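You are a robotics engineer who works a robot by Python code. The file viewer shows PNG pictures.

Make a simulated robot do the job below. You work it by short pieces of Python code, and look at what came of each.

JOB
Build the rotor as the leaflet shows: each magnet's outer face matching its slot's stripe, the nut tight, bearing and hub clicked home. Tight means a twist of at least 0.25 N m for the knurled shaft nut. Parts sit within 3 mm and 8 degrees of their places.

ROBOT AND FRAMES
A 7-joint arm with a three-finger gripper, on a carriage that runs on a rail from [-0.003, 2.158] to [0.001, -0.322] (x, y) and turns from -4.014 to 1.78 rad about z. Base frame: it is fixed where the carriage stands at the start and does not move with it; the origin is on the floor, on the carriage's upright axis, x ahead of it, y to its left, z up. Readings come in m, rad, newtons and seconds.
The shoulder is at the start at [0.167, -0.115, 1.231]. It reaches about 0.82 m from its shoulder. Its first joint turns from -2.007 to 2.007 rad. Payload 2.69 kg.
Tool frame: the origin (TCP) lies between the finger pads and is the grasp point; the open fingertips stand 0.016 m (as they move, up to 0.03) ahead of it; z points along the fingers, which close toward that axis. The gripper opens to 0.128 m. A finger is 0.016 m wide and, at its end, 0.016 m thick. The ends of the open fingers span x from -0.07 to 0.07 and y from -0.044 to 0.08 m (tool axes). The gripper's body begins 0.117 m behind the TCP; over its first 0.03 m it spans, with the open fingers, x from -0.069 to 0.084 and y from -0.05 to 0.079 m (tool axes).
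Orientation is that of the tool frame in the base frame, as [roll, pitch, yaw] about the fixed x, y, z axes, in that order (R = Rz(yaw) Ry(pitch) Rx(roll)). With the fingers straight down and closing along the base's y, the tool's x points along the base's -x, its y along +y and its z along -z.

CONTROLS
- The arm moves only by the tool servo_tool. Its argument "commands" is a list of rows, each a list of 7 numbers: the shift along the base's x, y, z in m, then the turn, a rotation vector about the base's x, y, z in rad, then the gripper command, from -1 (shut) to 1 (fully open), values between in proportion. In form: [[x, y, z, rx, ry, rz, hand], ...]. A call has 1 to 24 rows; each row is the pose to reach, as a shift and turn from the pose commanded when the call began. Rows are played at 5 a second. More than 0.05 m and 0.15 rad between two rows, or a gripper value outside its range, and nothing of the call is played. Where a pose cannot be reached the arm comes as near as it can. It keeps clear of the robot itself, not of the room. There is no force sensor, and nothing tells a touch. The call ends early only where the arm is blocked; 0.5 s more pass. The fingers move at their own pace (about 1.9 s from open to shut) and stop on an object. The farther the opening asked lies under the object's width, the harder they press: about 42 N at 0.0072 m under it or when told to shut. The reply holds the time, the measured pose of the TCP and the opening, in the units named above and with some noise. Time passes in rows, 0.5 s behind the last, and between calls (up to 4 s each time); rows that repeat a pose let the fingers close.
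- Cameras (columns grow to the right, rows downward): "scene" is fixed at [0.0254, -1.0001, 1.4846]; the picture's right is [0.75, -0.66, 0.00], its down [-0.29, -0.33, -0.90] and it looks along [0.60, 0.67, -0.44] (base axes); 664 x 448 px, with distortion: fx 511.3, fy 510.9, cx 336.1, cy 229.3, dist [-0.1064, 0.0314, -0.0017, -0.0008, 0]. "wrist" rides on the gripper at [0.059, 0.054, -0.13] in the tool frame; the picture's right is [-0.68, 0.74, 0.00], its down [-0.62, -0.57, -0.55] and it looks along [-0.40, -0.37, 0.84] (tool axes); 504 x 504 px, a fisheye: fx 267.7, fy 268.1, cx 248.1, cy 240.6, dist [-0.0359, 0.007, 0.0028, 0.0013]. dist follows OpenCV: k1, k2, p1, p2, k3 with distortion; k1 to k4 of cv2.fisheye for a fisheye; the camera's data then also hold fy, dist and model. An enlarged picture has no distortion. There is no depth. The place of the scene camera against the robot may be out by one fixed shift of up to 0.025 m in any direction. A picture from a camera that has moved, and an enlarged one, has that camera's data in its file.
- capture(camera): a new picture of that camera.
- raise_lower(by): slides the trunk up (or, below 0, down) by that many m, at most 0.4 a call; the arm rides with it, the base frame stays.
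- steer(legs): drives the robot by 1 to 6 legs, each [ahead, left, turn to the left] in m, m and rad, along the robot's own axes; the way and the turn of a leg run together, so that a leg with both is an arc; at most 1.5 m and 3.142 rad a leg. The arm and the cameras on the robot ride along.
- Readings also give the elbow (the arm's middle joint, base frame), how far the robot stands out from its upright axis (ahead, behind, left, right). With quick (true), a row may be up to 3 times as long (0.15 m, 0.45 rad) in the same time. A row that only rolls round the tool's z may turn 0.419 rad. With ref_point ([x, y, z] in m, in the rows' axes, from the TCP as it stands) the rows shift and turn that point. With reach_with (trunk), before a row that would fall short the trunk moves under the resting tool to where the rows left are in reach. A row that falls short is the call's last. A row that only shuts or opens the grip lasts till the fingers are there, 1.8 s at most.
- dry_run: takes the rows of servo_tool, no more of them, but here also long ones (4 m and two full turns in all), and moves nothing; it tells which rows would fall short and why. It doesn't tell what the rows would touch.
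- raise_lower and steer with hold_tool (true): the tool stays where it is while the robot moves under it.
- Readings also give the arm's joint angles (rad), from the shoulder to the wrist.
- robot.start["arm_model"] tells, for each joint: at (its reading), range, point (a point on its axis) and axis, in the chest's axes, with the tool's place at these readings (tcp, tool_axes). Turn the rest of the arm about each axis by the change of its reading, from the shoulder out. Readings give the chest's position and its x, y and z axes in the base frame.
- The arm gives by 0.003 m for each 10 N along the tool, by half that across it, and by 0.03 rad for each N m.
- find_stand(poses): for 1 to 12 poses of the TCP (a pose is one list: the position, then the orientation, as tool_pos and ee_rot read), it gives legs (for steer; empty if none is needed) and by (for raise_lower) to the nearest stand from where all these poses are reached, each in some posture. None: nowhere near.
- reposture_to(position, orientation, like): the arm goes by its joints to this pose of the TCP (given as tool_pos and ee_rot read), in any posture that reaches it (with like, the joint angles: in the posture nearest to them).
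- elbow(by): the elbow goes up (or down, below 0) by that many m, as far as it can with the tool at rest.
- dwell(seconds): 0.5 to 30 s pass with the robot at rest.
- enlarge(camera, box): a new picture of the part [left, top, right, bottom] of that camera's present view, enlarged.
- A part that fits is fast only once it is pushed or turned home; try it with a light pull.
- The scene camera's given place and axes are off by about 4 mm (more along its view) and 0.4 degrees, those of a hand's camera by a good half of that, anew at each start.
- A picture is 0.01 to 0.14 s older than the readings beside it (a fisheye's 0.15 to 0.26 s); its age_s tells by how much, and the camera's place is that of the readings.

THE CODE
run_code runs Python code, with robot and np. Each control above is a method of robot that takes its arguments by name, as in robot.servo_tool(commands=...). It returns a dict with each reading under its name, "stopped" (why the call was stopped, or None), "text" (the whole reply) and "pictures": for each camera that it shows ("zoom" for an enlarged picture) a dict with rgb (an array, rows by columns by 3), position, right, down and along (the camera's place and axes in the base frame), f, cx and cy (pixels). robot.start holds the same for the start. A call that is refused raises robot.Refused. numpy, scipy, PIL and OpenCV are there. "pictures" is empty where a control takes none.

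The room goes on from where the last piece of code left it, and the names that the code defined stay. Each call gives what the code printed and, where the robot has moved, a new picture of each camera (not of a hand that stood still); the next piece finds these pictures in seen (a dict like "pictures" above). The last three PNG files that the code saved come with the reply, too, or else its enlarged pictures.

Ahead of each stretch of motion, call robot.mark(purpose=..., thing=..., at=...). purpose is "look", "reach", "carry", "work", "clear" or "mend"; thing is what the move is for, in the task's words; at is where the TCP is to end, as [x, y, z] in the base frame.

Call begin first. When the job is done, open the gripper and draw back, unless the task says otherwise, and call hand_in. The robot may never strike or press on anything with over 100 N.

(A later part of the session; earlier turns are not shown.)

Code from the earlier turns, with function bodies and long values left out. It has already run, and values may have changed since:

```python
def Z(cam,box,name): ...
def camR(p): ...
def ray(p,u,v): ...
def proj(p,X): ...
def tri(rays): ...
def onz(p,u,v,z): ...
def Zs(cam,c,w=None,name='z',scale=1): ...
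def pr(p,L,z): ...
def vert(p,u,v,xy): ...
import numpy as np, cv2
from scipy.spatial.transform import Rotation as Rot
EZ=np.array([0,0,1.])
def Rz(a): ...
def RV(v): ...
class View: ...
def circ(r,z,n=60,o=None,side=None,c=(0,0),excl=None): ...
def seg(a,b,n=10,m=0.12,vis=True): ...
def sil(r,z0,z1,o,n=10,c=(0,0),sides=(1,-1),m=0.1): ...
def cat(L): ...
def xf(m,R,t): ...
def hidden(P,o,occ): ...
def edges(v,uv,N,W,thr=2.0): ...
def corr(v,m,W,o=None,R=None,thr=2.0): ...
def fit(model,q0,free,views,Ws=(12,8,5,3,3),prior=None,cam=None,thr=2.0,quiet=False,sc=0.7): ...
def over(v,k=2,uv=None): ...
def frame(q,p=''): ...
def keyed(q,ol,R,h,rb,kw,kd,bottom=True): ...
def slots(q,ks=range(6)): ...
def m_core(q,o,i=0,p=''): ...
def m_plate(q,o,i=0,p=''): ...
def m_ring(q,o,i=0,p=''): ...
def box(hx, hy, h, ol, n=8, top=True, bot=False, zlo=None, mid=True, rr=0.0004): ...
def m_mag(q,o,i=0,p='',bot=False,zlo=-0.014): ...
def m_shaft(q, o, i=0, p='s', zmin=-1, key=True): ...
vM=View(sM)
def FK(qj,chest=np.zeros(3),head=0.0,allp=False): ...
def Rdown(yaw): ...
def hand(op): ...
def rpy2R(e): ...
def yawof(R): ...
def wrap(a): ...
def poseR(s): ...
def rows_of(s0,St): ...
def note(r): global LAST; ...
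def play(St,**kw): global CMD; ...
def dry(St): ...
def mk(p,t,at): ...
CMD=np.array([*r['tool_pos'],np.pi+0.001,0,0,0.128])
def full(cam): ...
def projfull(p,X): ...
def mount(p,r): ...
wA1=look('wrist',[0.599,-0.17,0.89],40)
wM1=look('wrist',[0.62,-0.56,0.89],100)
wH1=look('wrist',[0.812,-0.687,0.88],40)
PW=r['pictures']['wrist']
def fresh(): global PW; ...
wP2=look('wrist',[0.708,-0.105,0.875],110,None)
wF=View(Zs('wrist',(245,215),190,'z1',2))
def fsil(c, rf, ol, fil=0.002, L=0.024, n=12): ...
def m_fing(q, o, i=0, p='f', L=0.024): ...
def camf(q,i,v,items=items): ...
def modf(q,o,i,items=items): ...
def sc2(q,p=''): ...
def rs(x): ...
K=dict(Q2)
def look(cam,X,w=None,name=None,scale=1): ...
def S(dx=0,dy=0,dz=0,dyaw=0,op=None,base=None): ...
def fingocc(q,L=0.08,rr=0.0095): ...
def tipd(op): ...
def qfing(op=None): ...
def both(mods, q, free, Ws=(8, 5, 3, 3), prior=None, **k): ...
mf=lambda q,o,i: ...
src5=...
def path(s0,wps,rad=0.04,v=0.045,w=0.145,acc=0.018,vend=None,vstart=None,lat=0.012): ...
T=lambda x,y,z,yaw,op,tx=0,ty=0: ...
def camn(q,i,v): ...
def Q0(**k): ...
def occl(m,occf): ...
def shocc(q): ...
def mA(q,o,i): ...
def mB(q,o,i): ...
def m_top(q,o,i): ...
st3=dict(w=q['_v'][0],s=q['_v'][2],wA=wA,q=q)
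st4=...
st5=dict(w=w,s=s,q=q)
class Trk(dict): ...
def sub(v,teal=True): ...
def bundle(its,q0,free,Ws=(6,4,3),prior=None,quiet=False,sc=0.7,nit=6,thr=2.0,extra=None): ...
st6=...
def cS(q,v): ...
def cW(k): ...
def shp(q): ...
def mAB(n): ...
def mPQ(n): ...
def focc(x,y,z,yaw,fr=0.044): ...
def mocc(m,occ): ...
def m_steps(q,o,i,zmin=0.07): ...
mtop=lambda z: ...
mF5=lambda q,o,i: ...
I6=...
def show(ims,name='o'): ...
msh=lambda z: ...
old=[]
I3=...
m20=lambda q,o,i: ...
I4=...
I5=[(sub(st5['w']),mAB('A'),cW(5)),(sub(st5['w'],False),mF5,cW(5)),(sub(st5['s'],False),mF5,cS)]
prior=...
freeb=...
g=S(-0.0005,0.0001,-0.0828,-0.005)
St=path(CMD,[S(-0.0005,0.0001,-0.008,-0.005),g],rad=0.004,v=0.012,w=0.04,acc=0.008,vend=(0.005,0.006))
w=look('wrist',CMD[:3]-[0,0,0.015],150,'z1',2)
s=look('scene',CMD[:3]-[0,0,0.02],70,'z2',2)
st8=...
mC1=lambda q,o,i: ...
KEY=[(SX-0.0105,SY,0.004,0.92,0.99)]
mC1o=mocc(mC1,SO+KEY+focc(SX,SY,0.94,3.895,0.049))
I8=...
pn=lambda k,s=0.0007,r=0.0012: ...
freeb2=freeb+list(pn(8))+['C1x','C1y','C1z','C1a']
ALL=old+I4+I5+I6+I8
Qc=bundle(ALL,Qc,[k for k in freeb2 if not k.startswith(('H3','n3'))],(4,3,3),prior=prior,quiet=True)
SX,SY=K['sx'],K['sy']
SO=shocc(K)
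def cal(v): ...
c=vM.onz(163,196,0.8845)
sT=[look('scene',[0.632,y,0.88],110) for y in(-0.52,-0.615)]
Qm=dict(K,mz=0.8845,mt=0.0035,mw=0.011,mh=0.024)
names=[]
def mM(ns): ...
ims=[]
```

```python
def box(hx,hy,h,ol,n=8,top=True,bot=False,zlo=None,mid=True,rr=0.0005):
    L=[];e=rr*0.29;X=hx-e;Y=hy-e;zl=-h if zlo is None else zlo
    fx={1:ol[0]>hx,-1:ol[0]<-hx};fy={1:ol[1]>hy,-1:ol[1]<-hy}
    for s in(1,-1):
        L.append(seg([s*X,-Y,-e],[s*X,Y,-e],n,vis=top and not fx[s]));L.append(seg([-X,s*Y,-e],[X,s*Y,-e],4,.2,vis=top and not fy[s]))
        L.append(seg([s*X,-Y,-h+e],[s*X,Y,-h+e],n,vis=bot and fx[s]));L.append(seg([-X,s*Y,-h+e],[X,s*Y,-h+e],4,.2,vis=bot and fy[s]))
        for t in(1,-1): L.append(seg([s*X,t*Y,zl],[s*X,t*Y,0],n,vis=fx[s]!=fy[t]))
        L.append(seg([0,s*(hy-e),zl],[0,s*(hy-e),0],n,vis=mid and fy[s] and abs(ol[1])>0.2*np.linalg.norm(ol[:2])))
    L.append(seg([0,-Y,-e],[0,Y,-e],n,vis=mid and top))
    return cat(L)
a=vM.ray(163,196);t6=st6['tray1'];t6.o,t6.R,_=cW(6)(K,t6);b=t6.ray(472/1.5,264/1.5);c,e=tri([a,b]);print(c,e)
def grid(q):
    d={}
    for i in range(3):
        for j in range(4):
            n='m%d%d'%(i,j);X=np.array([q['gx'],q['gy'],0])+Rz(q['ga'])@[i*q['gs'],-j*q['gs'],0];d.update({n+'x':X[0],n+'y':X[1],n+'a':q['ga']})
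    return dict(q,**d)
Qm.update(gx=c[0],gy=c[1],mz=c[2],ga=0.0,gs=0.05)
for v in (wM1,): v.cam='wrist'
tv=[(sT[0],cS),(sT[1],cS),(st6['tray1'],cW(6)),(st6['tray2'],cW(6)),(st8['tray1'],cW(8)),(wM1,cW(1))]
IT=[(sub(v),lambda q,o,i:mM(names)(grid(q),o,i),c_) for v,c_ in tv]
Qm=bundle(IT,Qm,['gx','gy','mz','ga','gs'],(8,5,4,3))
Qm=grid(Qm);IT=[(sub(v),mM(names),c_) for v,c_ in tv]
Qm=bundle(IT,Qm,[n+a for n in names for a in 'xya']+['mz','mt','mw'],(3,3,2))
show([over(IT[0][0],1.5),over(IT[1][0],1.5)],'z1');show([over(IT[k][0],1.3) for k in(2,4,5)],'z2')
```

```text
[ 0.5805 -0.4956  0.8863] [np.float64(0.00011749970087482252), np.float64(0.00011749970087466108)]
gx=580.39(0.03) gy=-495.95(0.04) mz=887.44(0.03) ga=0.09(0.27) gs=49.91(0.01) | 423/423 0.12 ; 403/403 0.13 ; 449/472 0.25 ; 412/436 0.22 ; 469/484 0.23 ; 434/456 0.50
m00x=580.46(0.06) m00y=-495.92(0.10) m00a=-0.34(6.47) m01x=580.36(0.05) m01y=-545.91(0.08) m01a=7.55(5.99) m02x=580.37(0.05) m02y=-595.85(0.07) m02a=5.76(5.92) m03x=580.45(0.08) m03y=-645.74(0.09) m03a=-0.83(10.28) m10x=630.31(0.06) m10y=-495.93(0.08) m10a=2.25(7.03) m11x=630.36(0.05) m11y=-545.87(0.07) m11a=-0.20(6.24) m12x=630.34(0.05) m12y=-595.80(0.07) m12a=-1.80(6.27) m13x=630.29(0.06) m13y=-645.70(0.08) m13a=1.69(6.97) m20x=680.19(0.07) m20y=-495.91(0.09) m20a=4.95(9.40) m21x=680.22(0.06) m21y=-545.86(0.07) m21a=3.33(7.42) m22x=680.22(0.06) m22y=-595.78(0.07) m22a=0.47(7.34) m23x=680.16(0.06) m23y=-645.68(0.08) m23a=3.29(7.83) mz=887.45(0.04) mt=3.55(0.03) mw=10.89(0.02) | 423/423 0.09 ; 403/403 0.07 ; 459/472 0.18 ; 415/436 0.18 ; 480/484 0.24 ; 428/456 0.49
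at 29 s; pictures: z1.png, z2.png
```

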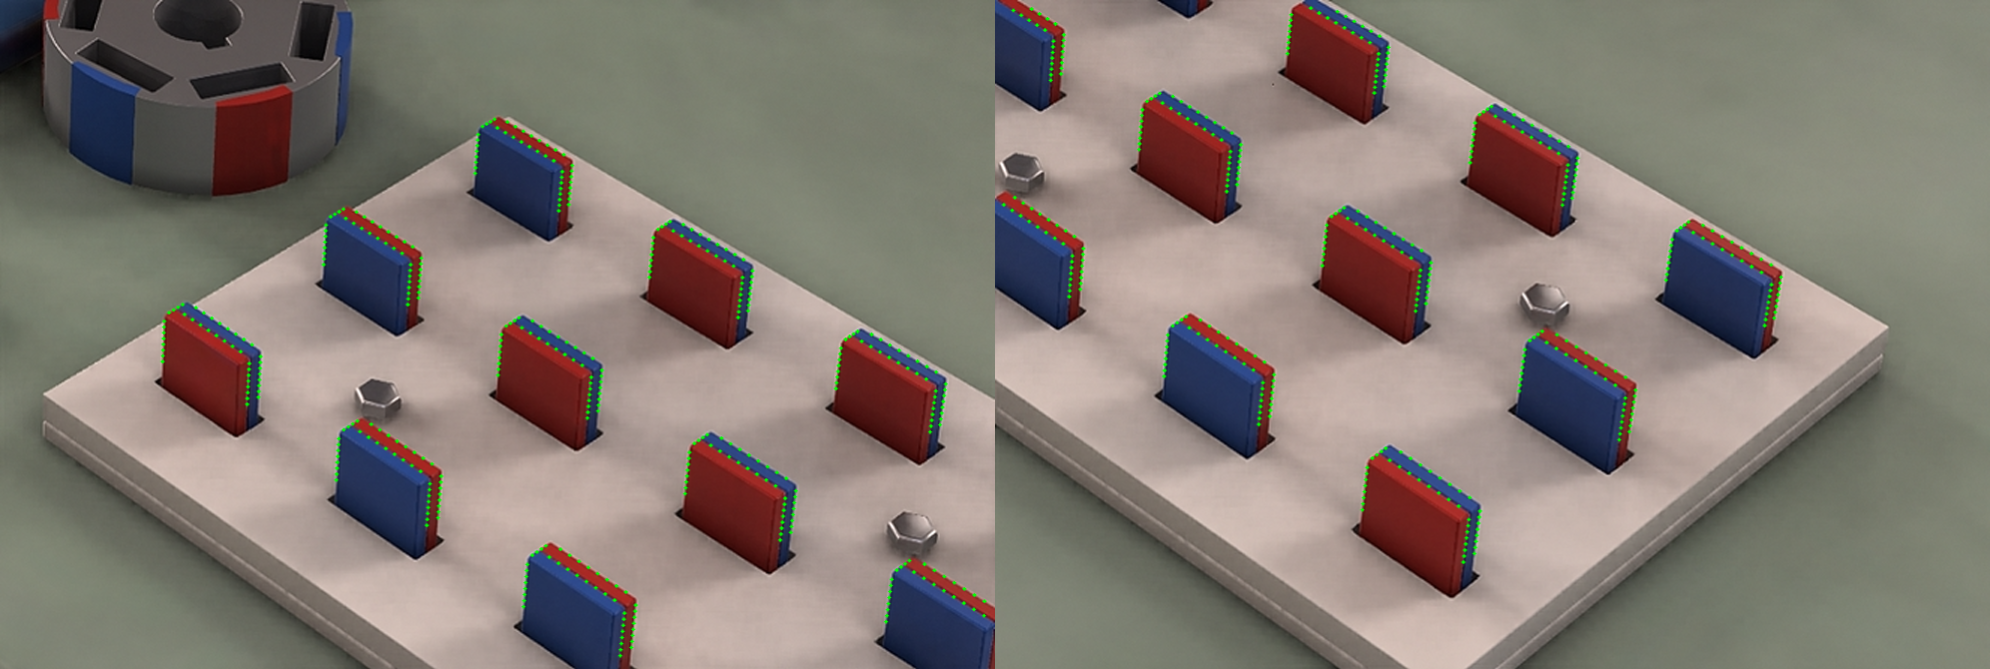

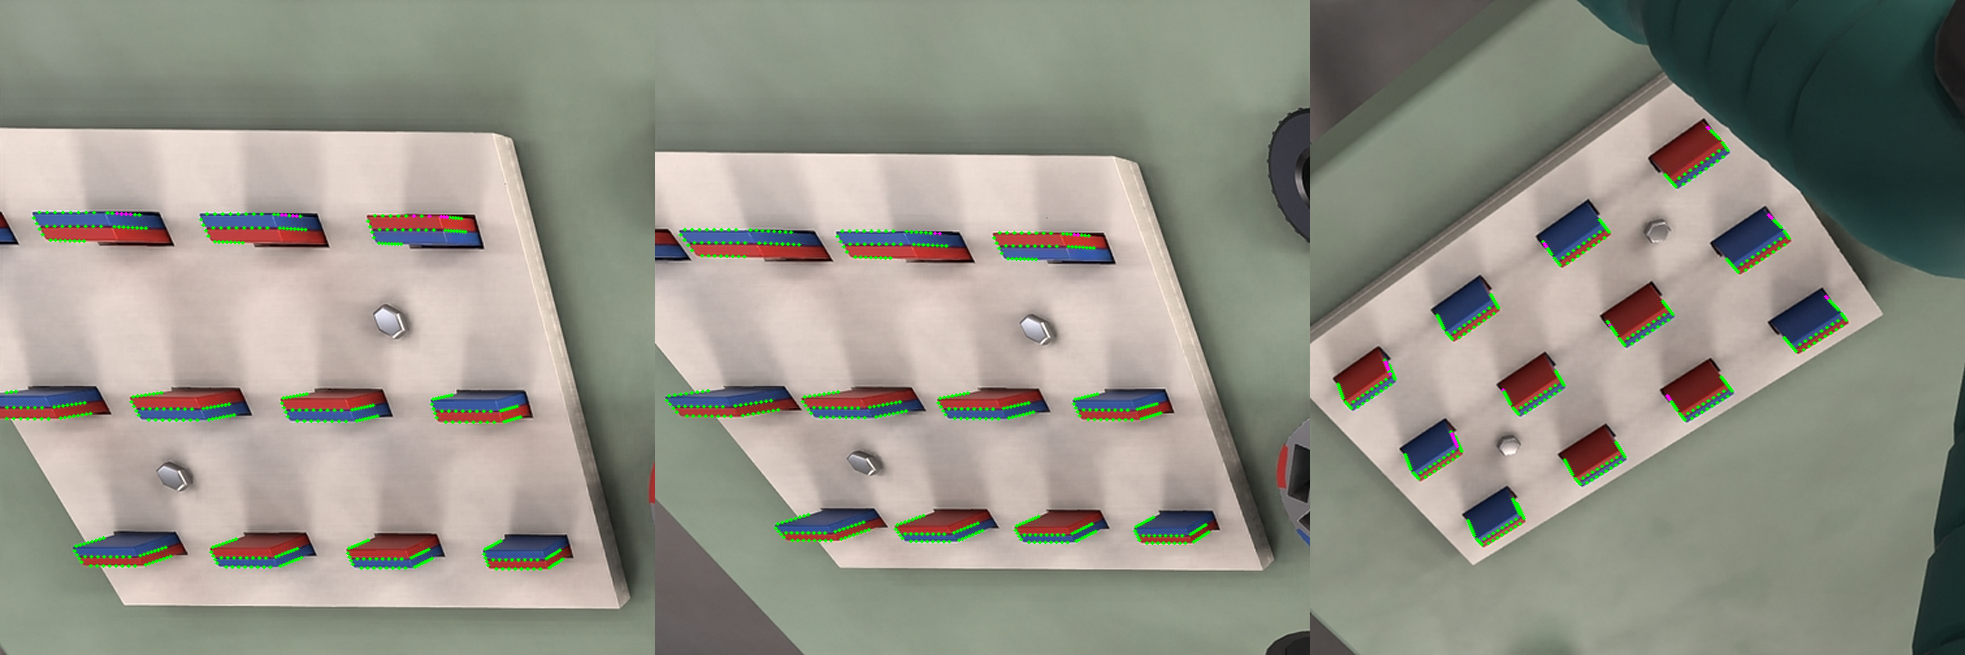

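```python
K.update({k:v for k,v in Qm.items() if k[0]=='m'});K.update(mt=0.00353,mw=0.0109)
for v in(wH1,): v.cam='wrist'
def mR(n,bore=True):
    def f(q,o,i):
        R,t=frame(dict(q,**{n+'z':q.get(n+'z0',q['tz'])+q[n+'h']}),n);ol=R.T@(o-t);ch=q.get(n+'c',0)
        L=[circ(q[n+'R']-ch,0,60),circ(q[n+'rb'],0,36),sil(q[n+'R'],-q[n+'h']+ch,-ch,ol,6),circ(q[n+'R']-ch*0.3,-q[n+'h']+ch*0.3,60,ol,'near')]
        if ch: L.append(circ(q[n+'R'],-ch,60,ol,'near'))
        return xf(cat(L),R,t)
    return f
parts={'SP':('spacer',(0.548,-0.329),0.010,0.0063,0.013,0),'NU':('nut',(0.563,-0.403),0.0195,0.0105,0.012,0.0015),'BE':('bearing',(0.803,-0.431),0.0145,0.006,0.008,0),'HU':('hub',(0.822,-0.688),0.0165,0.005,0.02,0)}
Qs=dict(K);PV={}
def cen(v,n,h):
    pass
for n,(nm,c,R_,rb,h,ch) in parts.items():
    sv=look('scene',[*c,0.865],50);L=[(sv,cS)]+[(st[nm],cW(k)) for st,k in((st4,4),(st6,6),(st8,8)) if nm in st]
    if nm=='hub': L.append((wH1,cW(1)))
    PV[n]=L
    Qs.update({n+'x':c[0],n+'y':c[1],n+'R':R_,n+'rb':rb,n+'h':h,n+'c':ch})
    ims=[]
    for v,cm in L:
        o,R,_=cm(Qs,v);m=mR(n)(Qs,o,0);ims.append(over(v,1,v.proj(m[0][m[2]],o,R))[:447,max(0,(v.rgb.shape[1]-504)//2):][:,:504])
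    PV[n+'im']=ims
show(PV['SPim'][:2]+PV['NUim'][:2],'z1');show(PV['BEim'][:2]+PV['HUim'][::3],'z2')
```

```text
at 29 s; pictures: z1.png, z2.png
```

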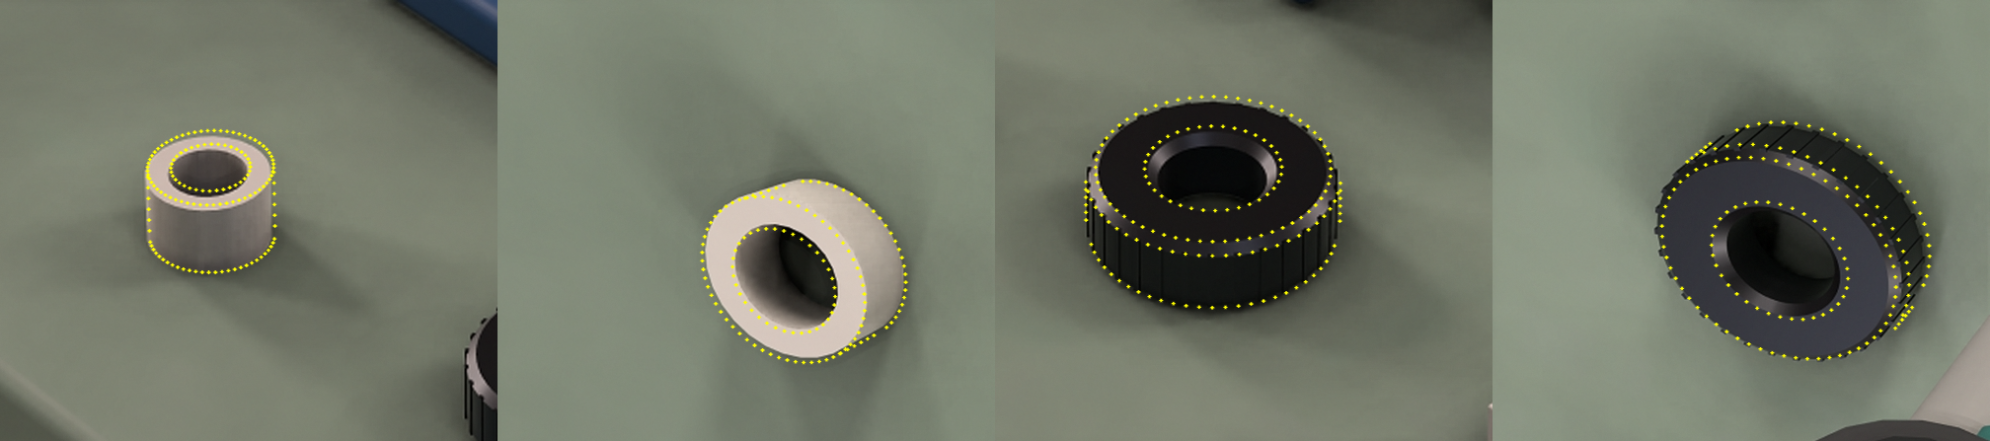

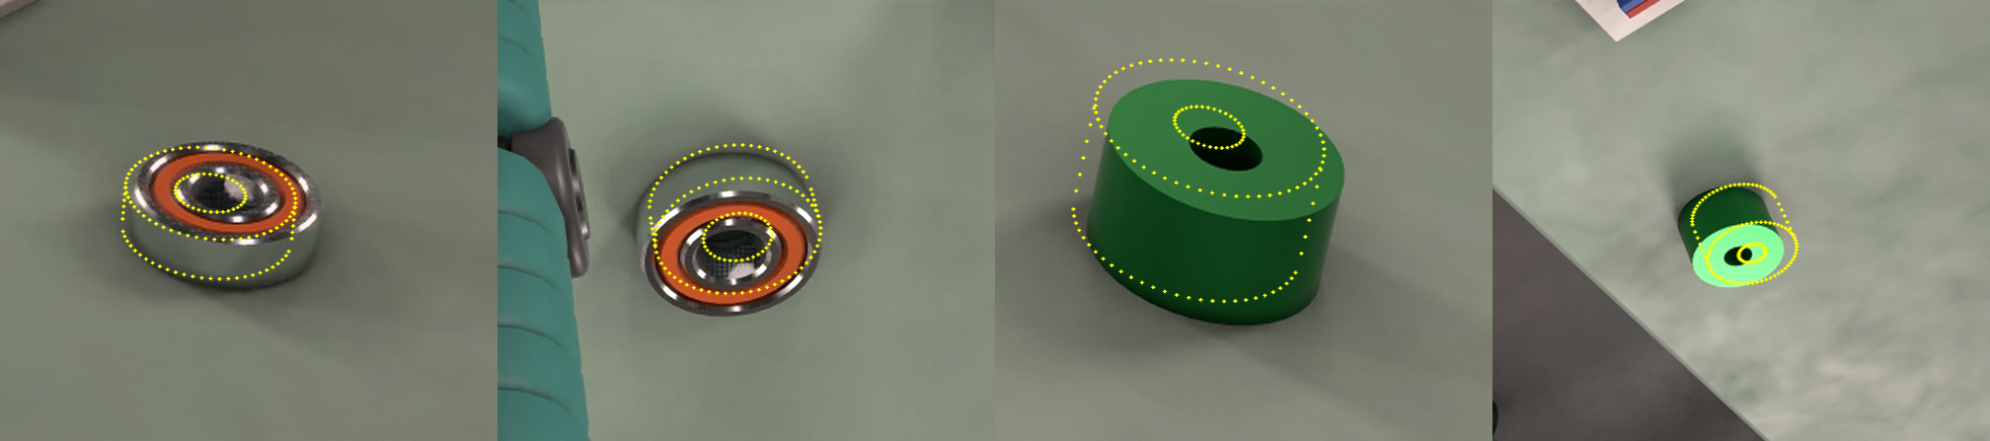

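```python
for n,(u,v_,h) in {'BE':((226-0)*504/498+80,190*504/498,0.010),'HU':((1226-995)*504/498+80,148*504/498,0.02)}.items():
    c=PV[n][0][0].onz(u,v_,K['tz']+h);Qs.update({n+'x':c[0],n+'y':c[1],n+'h':h})
Qs.update(BER=0.016,HUR=0.017,NUR=0.019,NUrb=0.0098,SPh=0.012)
ims=[]
for n in parts:
    I_=[(sub(v),mR(n),cm) for v,cm in PV[n]]
    Qs=bundle(I_,Qs,[n+a for a in('x','y','R','rb','h')],(8,5,4,3))
    ims.append(over(I_[0][0],1)[:,80:584])
show(ims,'z1')
K.update({k:v for k,v in Qs.items() if k[:2] in parts})
for n,p in dict(m22=[0.680,-0.596,0.905],m21=[0.68,-0.546,0.905],m13=[0.63,-0.646,0.905]).items():
    print(n,robot.find_stand(poses=[p+[np.pi,0,np.pi]])['text'])
b=np.arctan2(-0.324,0.68);ax=np.array([np.sin(b),-np.cos(b),0])
for t in(0.04,0.06,0.08,0.1,0.15):
    R=RV(ax*t)@Rdown(np.pi);print(t,R[:,2],robot.find_stand(poses=[[0.680,-0.646,0.905]+list(Rot.from_matrix(R).as_euler('xyz'))])['text'])
b=np.arctan2(-0.37,0.82);ax=np.array([np.sin(b),-np.cos(b),0])
for t in(0.55,0.6,0.65,0.7,0.8):
    R=RV(ax*t)@Rdown(np.pi);P=np.array([K['HUx'],K['HUy'],0.87])-R[:,2]*0.022;print('hub',t,robot.find_stand(poses=[list(P)+list(Rot.from_matrix(R).as_euler('xyz'))])['text'])
```

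```text
SPx=547.64(0.01) SPy=-328.72(0.02) SPR=9.95(0.01) SPrb=6.31(0.02) SPh=11.90(0.03) | 126/136 0.10 ; 127/134 0.28 ; 125/132 0.92 ; 125/131 0.15
NUx=562.38(0.02) NUy=-403.43(0.02) NUR=18.98(0.02) NUrb=9.86(0.02) NUh=11.95(0.03) | 127/162 0.40 ; 131/158 0.36 ; 129/156 0.54 ; 121/156 0.21
BEx=803.50(0.04) BEy=-434.21(0.03) BER=15.94(0.03) BErb=6.18(0.04) BEh=9.40(0.04) | 113/135 0.42 ; 117/135 0.27
HUx=819.02(0.03) HUy=-692.39(0.03) HUR=16.86(0.02) HUrb=5.18(0.04) HUh=20.06(0.03) | 134/136 0.29 ; 134/135 0.25 ; 132/135 0.45 ; 83/135 1.32
m22 legs: None
by: None
m21 legs: [[0.0003, -0.1119, 0.0]]
by: 0.0
m13 legs: [[0.0003, -0.1119, 0.0], [0.0, 0.0, -0.262]]
by: 0.0
0.04 [ 0.0361 -0.0172 -0.9992] legs: None
by: None
0.06 [ 0.0541 -0.0258 -0.9982] legs: None
by: None
0.08 [ 0.0721 -0.0344 -0.9968] legs: [[0.0003, -0.1119, 0.0], [0.0, 0.0, -0.262]]
by: 0.0
0.1 [ 0.0901 -0.0429 -0.995 ] legs: [[0.0003, -0.1119, 0.0], [0.0, 0.0, -0.262]]
by: 0.0
0.15 [ 0.1349 -0.0643 -0.9888] legs: [[0.0003, -0.1119, 0.0], [0.0, 0.0, -0.262]]
by: 0.0
hub 0.55 legs: None
by: None
hub 0.6 legs: [[0.0003, -0.1119, 0.0], [0.0, 0.0, -0.262]]
by: -0.1
hub 0.65 legs: [[0.0003, -0.1119, 0.0], [0.0, 0.0, -0.262]]
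by: -0.1
hub 0.7 legs: [[0.0003, -0.1119, 0.0], [0.0, 0.0, -0.262]]
by: -0.1
hub 0.8 legs: [[0.0003, -0.1119, 0.0], [0.0, 0.0, -0.262]]
by: -0.1
at 29 s; pictures: scene, wrist, z1.png
```

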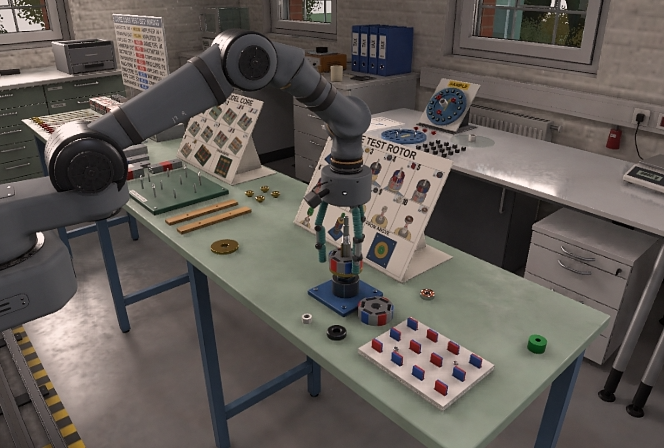

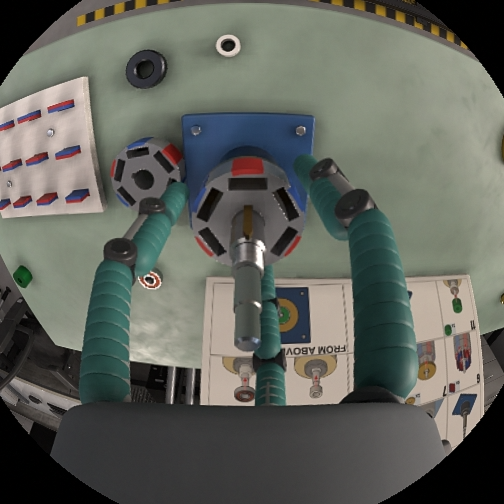

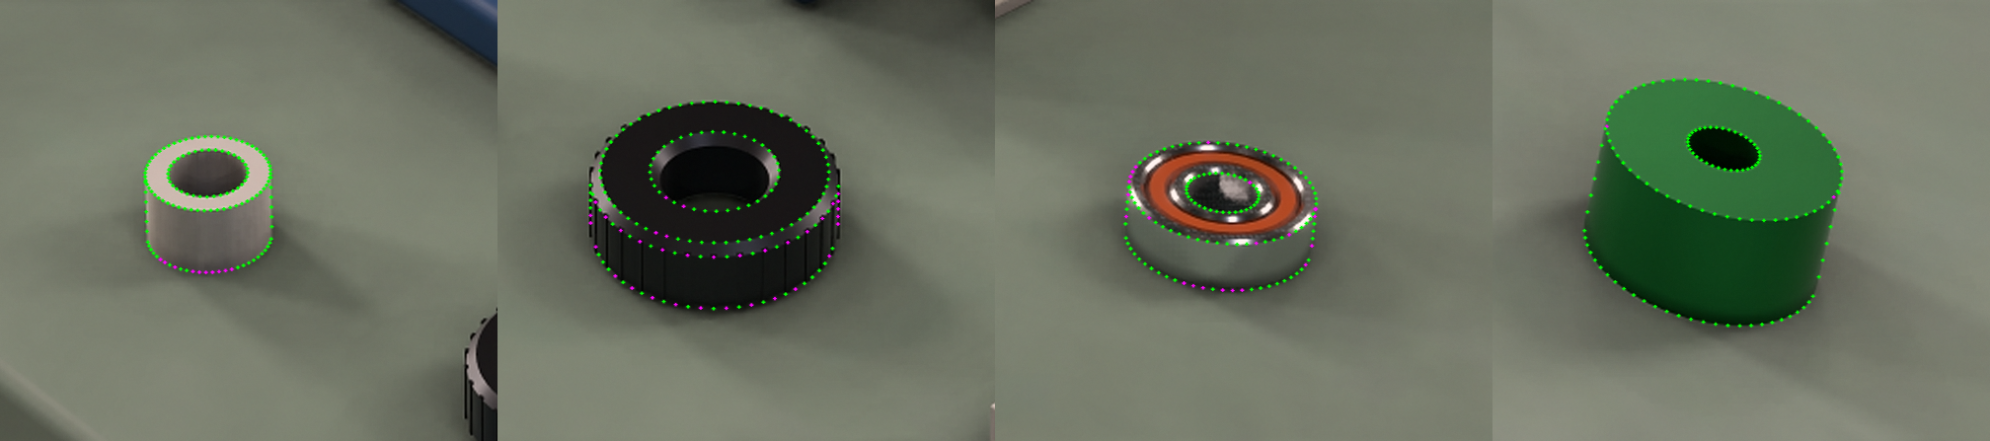

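```python
src5=src5.replace("lat=0.012):","lat=0.012,tail=None):").replace("    vv=np.minimum(vv,np.sqrt(2*acc*np.minimum(gm,Sx[-1]-gm)))","    if tail: vv=np.minimum(vv,1.1*(Sx[-1]-gm)+tail)\n    vv=np.minimum(vv,np.sqrt(2*acc*np.minimum(gm,Sx[-1]-gm)))")
exec(src5);open('mv.py','a').write(src5)
g=T(SX-0.006,SY-0.002,1.105,4.55,0.036)
St=path(CMD,[S(dz=0.03,dyaw=0.1),T(SX,SY,1.085,4.45,0.044),g],rad=0.012,lat=0.05)
print(St,dry(St))
mk('clear','rotor core',g);play(St)
mk('reach','magnet',[0.584,-0.496,0.906])
r=robot.steer(legs=[[0,-0.116,0],[0,0,-0.24]]);print(r['text'])
```

```text
[[ 0.6697 -0.3111  0.9805  3.9261  0.      0.      0.082 ]
 [ 0.6697 -0.3111  1.0041  4.0144  0.      0.      0.0799]
 [ 0.6699 -0.3111  1.0301  4.1518  0.      0.      0.0689]
 [ 0.6701 -0.3111  1.0566  4.2957  0.      0.      0.0569]
 [ 0.6698 -0.3113  1.0819  4.4327  0.      0.      0.0455]
 [ 0.6661 -0.3125  1.099   4.5199  0.      0.      0.0384]
 [ 0.6643 -0.3131  1.105   4.55    0.      0.      0.036 ]] every row is in reach
t 31.2 stop=None pos [ 0.6629 -0.3128  1.1061] err mm [-1.4  0.3  1.1] mrad [ 5. -0. -2.] open 0.0359 q [0.255, -0.105, 0.771, 1.148, -0.412, 1.45, -1.974] chest z 1.2525
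time: 33.6
tool_pos: [0.6199, -0.5796, 1.106]
ee_rot: [3.138, 0.0, -1.975]
opening: 0.0359
joint angles: [0.253, -0.105, 0.775, 1.145, -0.415, 1.45, -1.97]
elbow: [0.4064, -0.4927, 1.4326]
trunk travel left (down, up): [-0.869, 0.121]
robot x, y, heading: [0.0012, -0.3203, -0.237]
stands out: [0.722, 0.759, 2.639, 0.236]
chest position: [-0.0003, -0.3196, 1.2527]
chest axes: [[0.9715, -0.237, -0.0001], [0.237, 0.9715, 0.0004], [0.0, -0.0004, 1.0]]
at 34 s; pictures: scene, wrist
```

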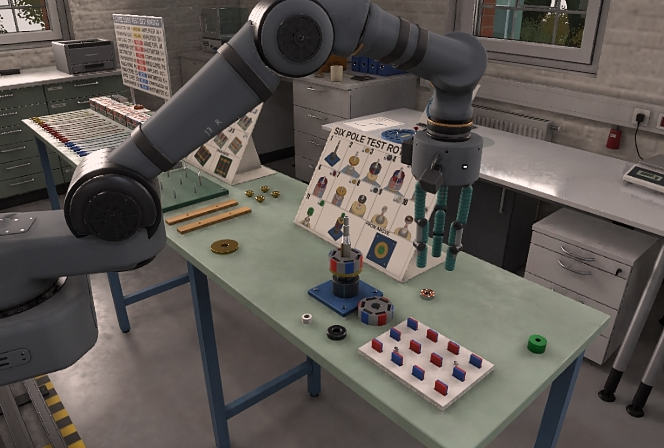

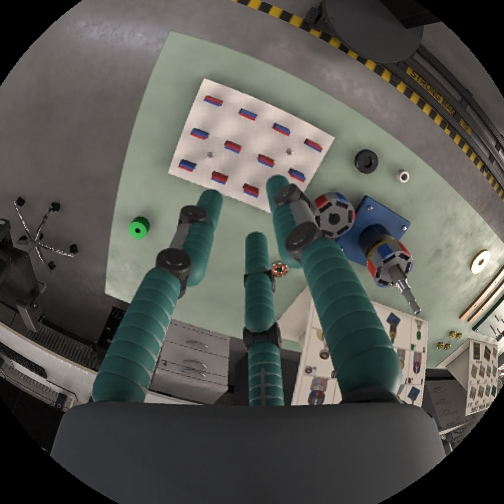

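```python
LAST=r;CMD=T(0.6195,-0.5808,1.105,4.310,0.036);fresh()
st9=dict(tray=look('wrist',[0.63,-0.57,0.88],170),F=View(Zs('wrist',(248,225),130,None)),B=look('wrist',[0.668,-0.36,0.92],130),s=look('scene',CMD[:3]-[0,0,0.01],90),hub=look('wrist',[K['HUx'],K['HUy'],0.87],50),bearing=look('wrist',[K['BEx'],K['BEy'],0.865],40))
st9['F'].cam='wrist';cal(st9['F'])
Ms=[mount(robot.start['pictures']['wrist'],robot.start),mount(PW,r)]+[(lambda R,v:(R.T@(v.o0-v.read['tool_pos']),R.T@v.R0))(rpy2R(v.read['ee_rot']),v) for v in(wA1,wP2,st3['wA'],st4['B'],st5['w'],st6['B'],st8['B'])]
mp=np.mean([m[0] for m in Ms],0);mR_=Rot.from_matrix([m[1] for m in Ms]).mean().as_matrix();print(mp,np.std([m[0] for m in Ms],0),np.std([Rot.from_matrix(m[1]@mR_.T).as_rotvec() for m in Ms],0))
MR=mR_@RV([K['wu'],K['wv'],K['ww']]);MP=mp+mR_@[K['wx'],K['wy'],K['wz']];print(MP)
# fingers in the tool frame, seen by the wrist camera
def cT(q,v): return np.array([q['px'],-q['py'],-q['pz']]),np.diag([1.,-1,-1])@MR
def mFT(k): return lambda q,o,i:m_fing(dict(q,fx=0,fy=0,fz=-q['td%s'%k],fa=-np.pi/2+q['dfa'],fr=q['fr%s'%k]),o,i,L=0.018)
Qt=dict(K,px=MP[0],py=MP[1],pz=MP[2],dfa=0,td2=0.028,fr2=0.051,td9=0.03,fr9=0.026,rf=0.0079,fil=0.002)
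IF=[(sub(wF,False),mFT(2),cT),(sub(st5['w'],False),mFT(2),cT),(sub(st9['F'],False),mFT(9),cT)]
for it in IF: it[0].f0=it[0].f0*(1+K['wf'])
Qt=bundle(IF,Qt,['px','py','td2','td9','dfa'],(12,8,5,3))
Qt=bundle(IF,Qt,['px','py','td2','td9','dfa','fr2','fr9','rf'],(4,3,3),prior={'fr2':(0.0509,0.0001),'fr9':(0.0259,0.0002)})
show([over(it[0],1.3) for it in IF],'z1')
```

```text
[ 0.0589  0.0546 -0.1308] [0.0007 0.0008 0.0008] [0.0012 0.0013 0.0007]
[ 0.0596  0.056  -0.1329]
px=60.09(0.05) py=55.68(0.04) td2=28.96(0.17) td9=31.84(0.17) dfa=-1.99(0.81) | 122/127 0.31 ; 112/127 0.21 ; 108/126 0.26
px=59.98(0.07) py=55.59(0.07) td2=28.64(0.24) td9=31.58(0.24) dfa=-2.05(0.81) fr2=50.89(0.05) fr9=26.01(0.05) rf=7.89(0.03) | 122/127 0.27 ; 112/127 0.22 ; 110/126 0.24
at 34 s; pictures: z1.png
```

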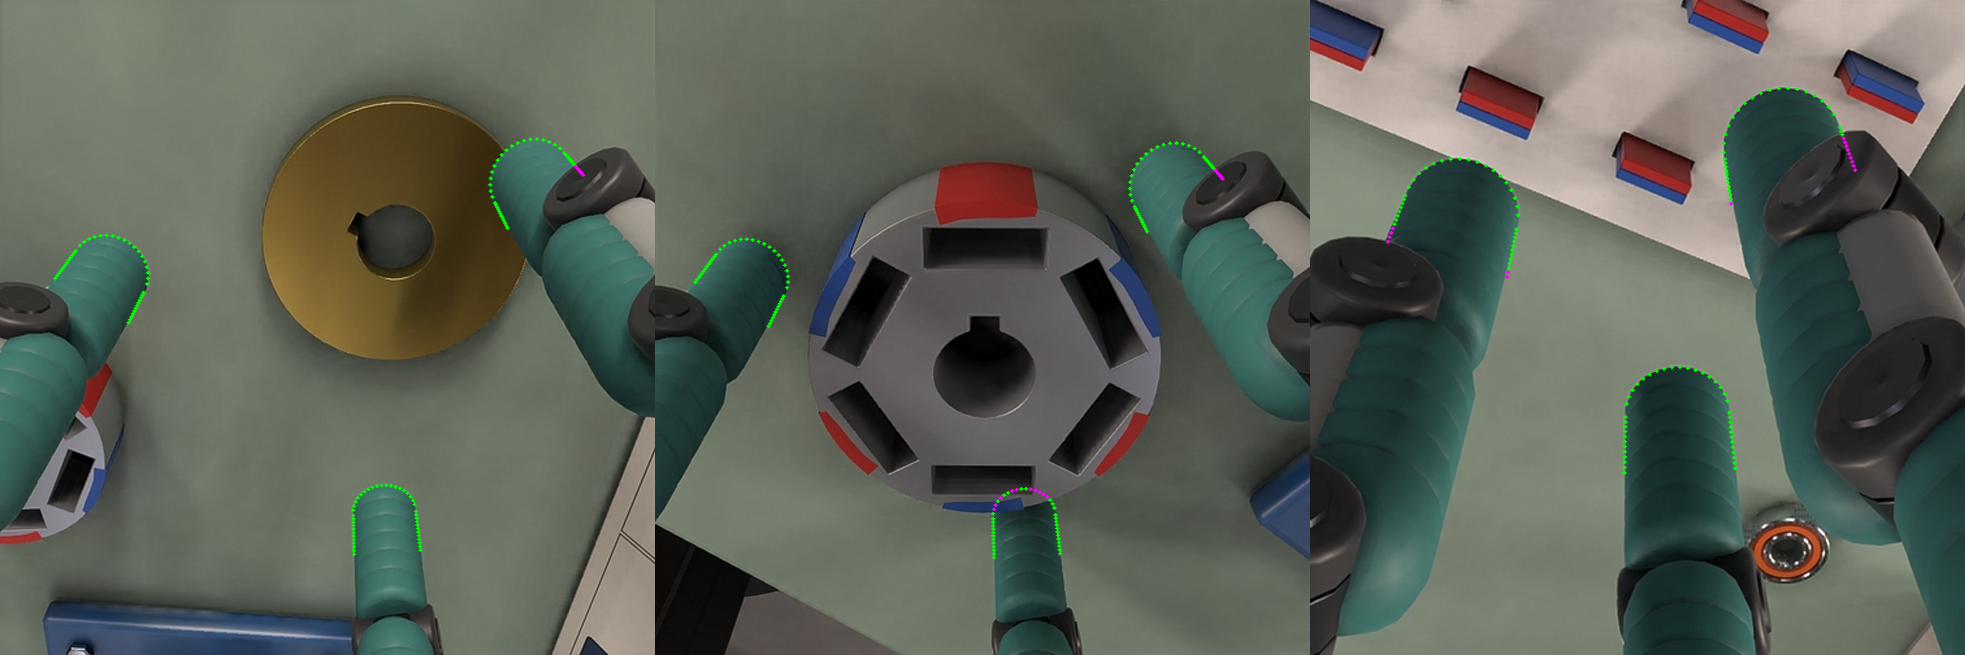

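```python
MP=np.array([Qt['px'],Qt['py'],Qt['pz']]);K.update(dfa=Qt['dfa'],rf=0.0079,fil=0.002)
def tipd(op): return 0.0318-(0.065-np.sqrt(0.065**2-(op/2+0.008-0.031)**2))
HN=['hx','hy','hz','ha','htx','hty']
def hR(q): return RV([q['htx'],q['hty'],0])@Rdown(q['ha'])
def hP(q): return np.array([q['hx'],q['hy'],q['hz']])
def cH(q,v):
    R=hR(q);return hP(q)+R@MP,R@MR,K['wf']
def cSK(q,v): return cS(K,v)
def decomp(R,yaw0):
    z=-R[:,2];ax=np.cross(EZ,z);s=np.linalg.norm(ax);tv=ax/(s+1e-12)*np.arctan2(s,z[2]);R2=RV(-tv)@R
    return yaw0+wrap(np.arctan2(R2[1,0],R2[0,0])-yaw0),tv[0],tv[1]
def H0(v):
    Rc=v.R0@RV([K['wu'],K['wv'],K['ww']])@MR.T;Pc=v.o0+v.R0@[K['wx'],K['wy'],K['wz']]-Rc@MP
    R=Rot.from_matrix([Rc,rpy2R(v.read['ee_rot'])]).mean().as_matrix();P=(Pc+v.read['tool_pos'])/2
    d=dict(zip(HN,[*P,*decomp(R,v.cmd[3])]));op=v.read['opening']
    q={**K,**d,'fr':op/2+0.008,'td':tipd(op)}
    return q,{k:(d[k],0.0008 if j<3 else 0.0012) for j,k in enumerate(HN)}
def fq(q):
    X=hP(q)+hR(q)[:,2]*q['td'];return dict(q,fx=X[0],fy=X[1],fz=X[2],fa=q['ha']-np.pi/2+q['dfa'],ftx=q['htx'],fty=q['hty'])
def fcyl(q,m=0.0):
    f=fq(q);R,t=frame(f,'f');L=[]
    for a in(0,2.0944,4.1888):
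        u=np.array([np.cos(a),np.sin(a),0]);n=np.array([-u[1],u[0],0])
        for dr,dn,r,z0,z1 in((0,0,0.0082,0.001,0.02),(0,0,0.0085,0.02,0.04),(0,0,0.009,0.04,0.06),(0,0,0.009,0.06,0.08),(0.006,0,0.008,0.024,0.08),(0.0075,0.005,0.009,0.029,0.046),(0.0075,-0.005,0.009,0.029,0.046),(0.0075,0.005,0.0095,0.067,0.086),(0.0075,-0.005,0.0095,0.067,0.086)):
            c=t+R@(u*(q['fr']+dr)+n*dn+EZ*(z0+z1)/2);L.append((c[0],c[1],r+m,c[2]-(z1-z0)/2,c[2]+(z1-z0)/2))
        for k in range(4):
            c=t+R@(u*(q['fr']+0.004+(0.031-q['fr'])*(k+0.5)/4)+EZ*(0.08+0.016*k+0.008));L.append((c[0],c[1],0.012+m,c[2]-0.008,c[2]+0.008))
    return L
def mFH(occ=(),L=0.018):
    def f(q,o,i):
        m=m_fing(fq(q),o,i,L=L);return m
    return f
def frozen(m,occ):
    # visibility worked out once, at the start pose
    c={}
    def f(q,o,i):
        P,Tt,vis=m(q,o,i)
        if 'h' not in c: c['h']=hidden(P,o,occ(q) if callable(occ) else occ)
        return P,Tt,vis&~c['h']
    return f
def rep(q,lab='hand-CMD'):
    e=np.array([q[k] for k in HN])-CMD[:6];print(lab,'mm',(e[:3]*1e3).round(2),'yaw,tx,ty mrad',(e[3:]*1e3).round(1));return e
q,pr_=H0(st9['tray']);rep(q,'readings')
I9=[(sub(st9['tray']),frozen(mM(names),fcyl),cH),(sub(st9['B']),frozen(mAB('B'),fcyl),cH),(sub(st9['B']),frozen(mC1,lambda q:fcyl(q)+SO),cH),(sub(st9['B']),frozen(mtop(0.08),fcyl),cH),(sub(st9['s'],False),mFH(),cSK)]
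q=bundle(I9[:4],q,HN,(8,5,3),prior=pr_);e=rep(q)
q=bundle(I9,q,HN,(8,5,3),prior=pr_);e=rep(q)
show([over(I9[0][0],1.2),over(I9[2][0],1.2),over(I9[4][0],1.2)],'z1')
```

```text
readings mm [0.59 1.31 1.18] yaw,tx,ty mrad [-2.4  2.1  2.6]
hx=620.01(0.11) hy=-577.84(0.13) hz=1105.95(0.12) ha=4308.40(0.28) htx=2.35(0.50) hty=1.60(0.46) | 421/457 0.17 ; 242/245 0.21 ; 275/286 0.23 ; 103/103 0.29
hand-CMD mm [0.51 2.96 0.95] yaw,tx,ty mrad [-1.6  2.3  1.6]
hx=620.07(0.08) hy=-578.44(0.07) hz=1105.49(0.07) ha=4308.98(0.22) htx=4.75(0.23) hty=1.46(0.36) | 426/457 0.24 ; 242/245 0.27 ; 273/286 0.20 ; 103/103 0.44 ; 118/132 0.64
hand-CMD mm [0.57 2.36 0.49] yaw,tx,ty mrad [-1.   4.7  1.5]
at 34 s; pictures: z1.png
```

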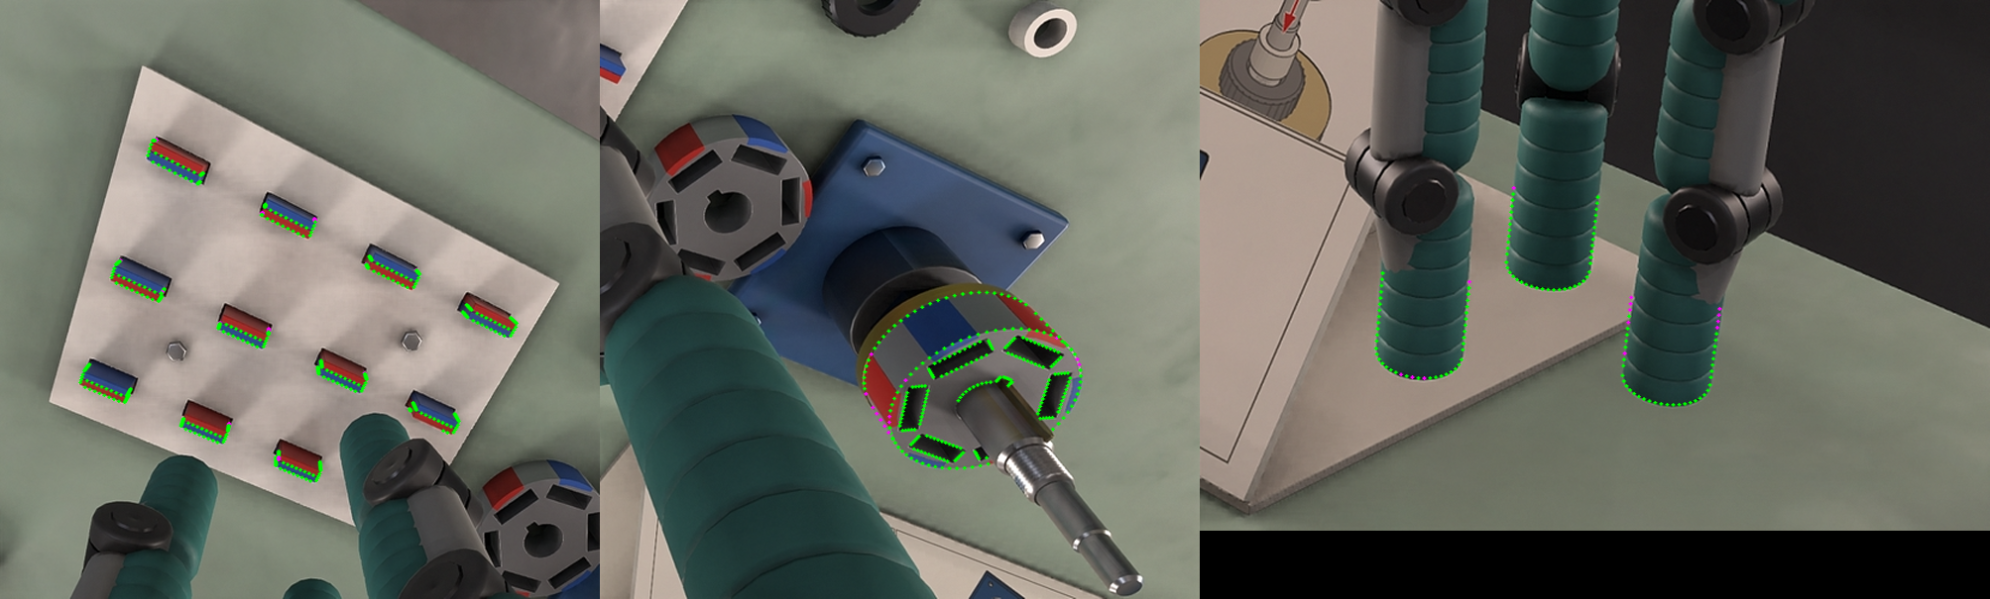

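```python
CMD[:6]+=[0.0005,0.002,0.0006,-0.001,0.003,0.0015]
MOFF=0.0036;OPRE=0.023;OGRIP=0.009;ZPICK=0.9073
def pickpose(n,phi,fing):
    yaw=phi+(np.pi/2 if fing=='A' else -np.pi/6)-K['dfa']
    return T(K[n+'x']-MOFF*np.cos(phi),K[n+'y']-MOFF*np.sin(phi),ZPICK,yaw,OPRE)
gp=pickpose('m00',np.pi,'A')
St=path(CMD,[S(dz=0.06,base=gp),gp],rad=0.035,vend=(0.012,0.022),tail=0.0008)
print(St,dry(St))
mk('reach','magnet',gp);play(St);fresh()
def seetray(rem,show_=True,n=None):
    w=look('wrist',CMD[:3]-[0,0,0.03],84);w2=look('wrist',CMD[:3]-[0,0,0.03],260);s=look('scene',CMD[:3]-[0,0,0.02],80)
    q,pr_=H0(w)
    I=[(sub(w2),frozen(mM(rem),fcyl),cH),(sub(w),frozen(mM(rem),fcyl),cH),(sub(s,False),mFH(),cSK),(sub(w,False),mFH(),cH)]
    q=bundle(I[:3],q,HN[:3],(8,5),prior=pr_,quiet=True)
    q=bundle(I,q,HN+['td','fr'],(5,3,3),prior={**pr_,'fr':(q['fr'],0.0002),'td':(q['td'],0.0003)});e=rep(q)
    if show_: show([over(I[1][0],1.3),over(I[0][0],1.3),over(I[2][0],1.3)[:,100:760]],'z1')
    return q,e,(w,w2,s)
rem=list(names)
q,e,vs=seetray(rem)
```

```text
[[ 0.6176 -0.5733  1.0965  4.3357  0.0028  0.0014  0.0351]
 [ 0.6115 -0.5592  1.0729  4.4049  0.0023  0.0011  0.0329]
 [ 0.6022 -0.5377  1.0371  4.5098  0.0015  0.0008  0.0296]
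 [ 0.5926 -0.5157  1.0003  4.6178  0.0007  0.0004  0.0261]
 [ 0.5861 -0.5006  0.9668  4.6916  0.0002  0.0001  0.0237]
 [ 0.5841 -0.496   0.9376  4.7139  0.      0.      0.023 ]
 [ 0.5841 -0.4959  0.9234  4.7144  0.      0.      0.023 ]
 [ 0.5841 -0.4959  0.9129  4.7144  0.      0.      0.023 ]
 [ 0.5841 -0.4959  0.9087  4.7144  0.      0.      0.023 ]
 [ 0.5841 -0.4959  0.9073  4.7144  0.      0.      0.023 ]] every row is in reach
t 36.6 stop=None pos [ 0.5829 -0.4961  0.9074] err mm [-1.2 -0.2  0.1] mrad [-0.  1. -0.] open 0.0229 q [0.243, -0.253, 0.997, 1.67, -0.141, 0.55, -1.943] chest z 1.2527
hx=584.04(0.06) hy=-496.31(0.05) hz=907.47(0.12) ha=4714.89(0.51) htx=0.32(0.59) hty=0.76(0.58) td=30.82(0.07) fr=19.56(0.03) | 211/226 0.31 ; 31/33 0.88 ; 38/130 1.99 ; 89/123 0.40
hand-CMD mm [-0.02 -0.39  0.17] yaw,tx,ty mrad [0.5 0.3 0.8]
at 37 s; pictures: scene, wrist, z1.png
```

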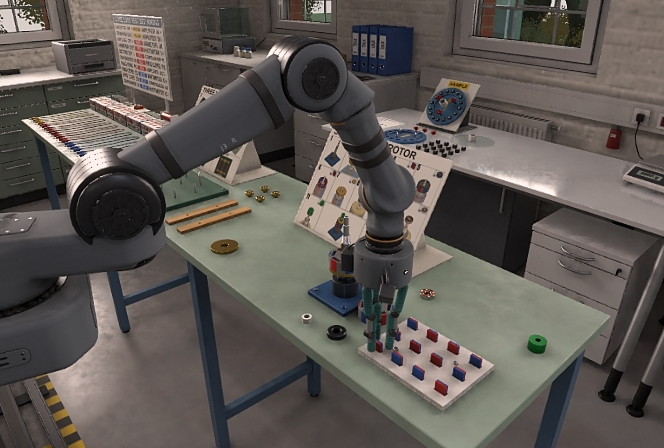

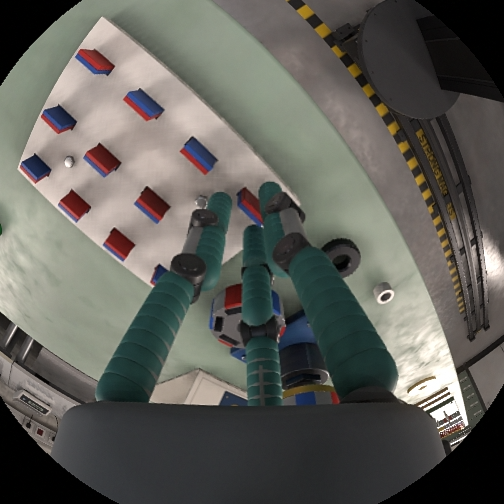

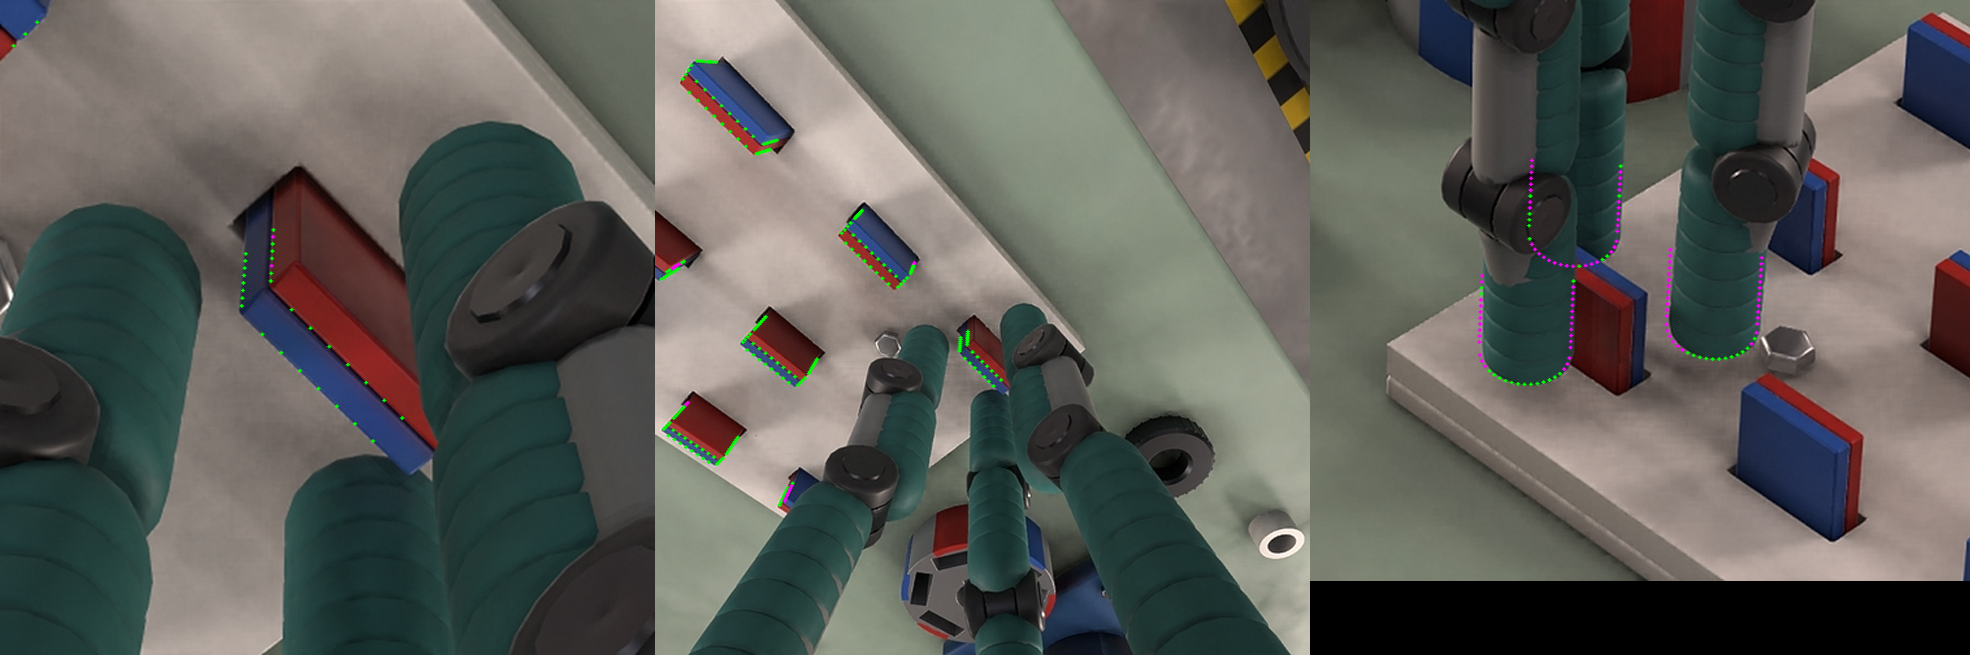

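```python
vs0=vs
q,e,vs=seetray(rem)
print([np.abs(a.rgb.astype(float)-b.rgb).mean() for a,b in zip(vs0,vs)],vs0[0].o0,vs[0].o0)
for a,b in zip(vs0,vs): print(cv2.phaseCorrelate(a.rgb[...,0].astype(np.float32),b.rgb[...,0].astype(np.float32)))
print(robot.capture(camera='wrist')['pictures']['wrist']['age_s'],robot.capture(camera='scene')['pictures']['scene']['age_s'])
I=[(sub(vs[2],False),frozen(mFH(),lambda q:fcyl(q,-0.0012)),cSK),(sub(vs[2]),frozen(mM(rem),fcyl),cSK),(sub(vs[0],False),frozen(mFH(),lambda q:fcyl(q,-0.0012)),cH)]
qq=bundle(I[:1],q,['hx','hy'],(6,4,3));rep(qq)
qq=bundle(I[1:2],q,['m00x','m00y'],(4,3));print(K['m00x'],K['m00y'])
qq=bundle(I[2:],q,['fr','td'],(4,3))
show([over(I[0][0],1.5),over(I[2][0],1.5)],'z2')
```

```text
hx=584.05(0.06) hy=-496.32(0.05) hz=907.46(0.12) ha=4714.89(0.51) htx=0.33(0.59) hty=0.75(0.58) td=30.82(0.07) fr=19.56(0.03) | 210/226 0.33 ; 30/33 0.95 ; 39/130 1.95 ; 87/123 0.39
hand-CMD mm [-0.01 -0.4   0.16] yaw,tx,ty mrad [0.5 0.3 0.8]
[np.float64(2.8605796485260773), np.float64(3.2527754157218443), np.float64(0.7994977673557766)] [ 0.5302 -0.5556  1.0388] [ 0.5302 -0.5556  1.0388]
((-0.0041890671596434, -0.0019916883853170475), 0.9824723715428263)
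((0.0001994717447360017, 0.0022096094816106415), 0.9904515757225454)
((0.49591724837330275, -0.00409685775014168), 0.9758251920974794)
0.172 0.097
hx=584.44(0.09) hy=-496.65(0.08) | 104/108 0.29
hand-CMD mm [ 0.38 -0.73  0.16] yaw,tx,ty mrad [0.5 0.3 0.8]
m00x=580.34(0.15) m00y=-496.13(0.18) | 193/193 0.22
0.5804597787483549 -0.49591650700312284
fr=19.57(0.03) td=30.83(0.09) | 76/83 0.37
at 37 s; pictures: z1.png, z2.png
```

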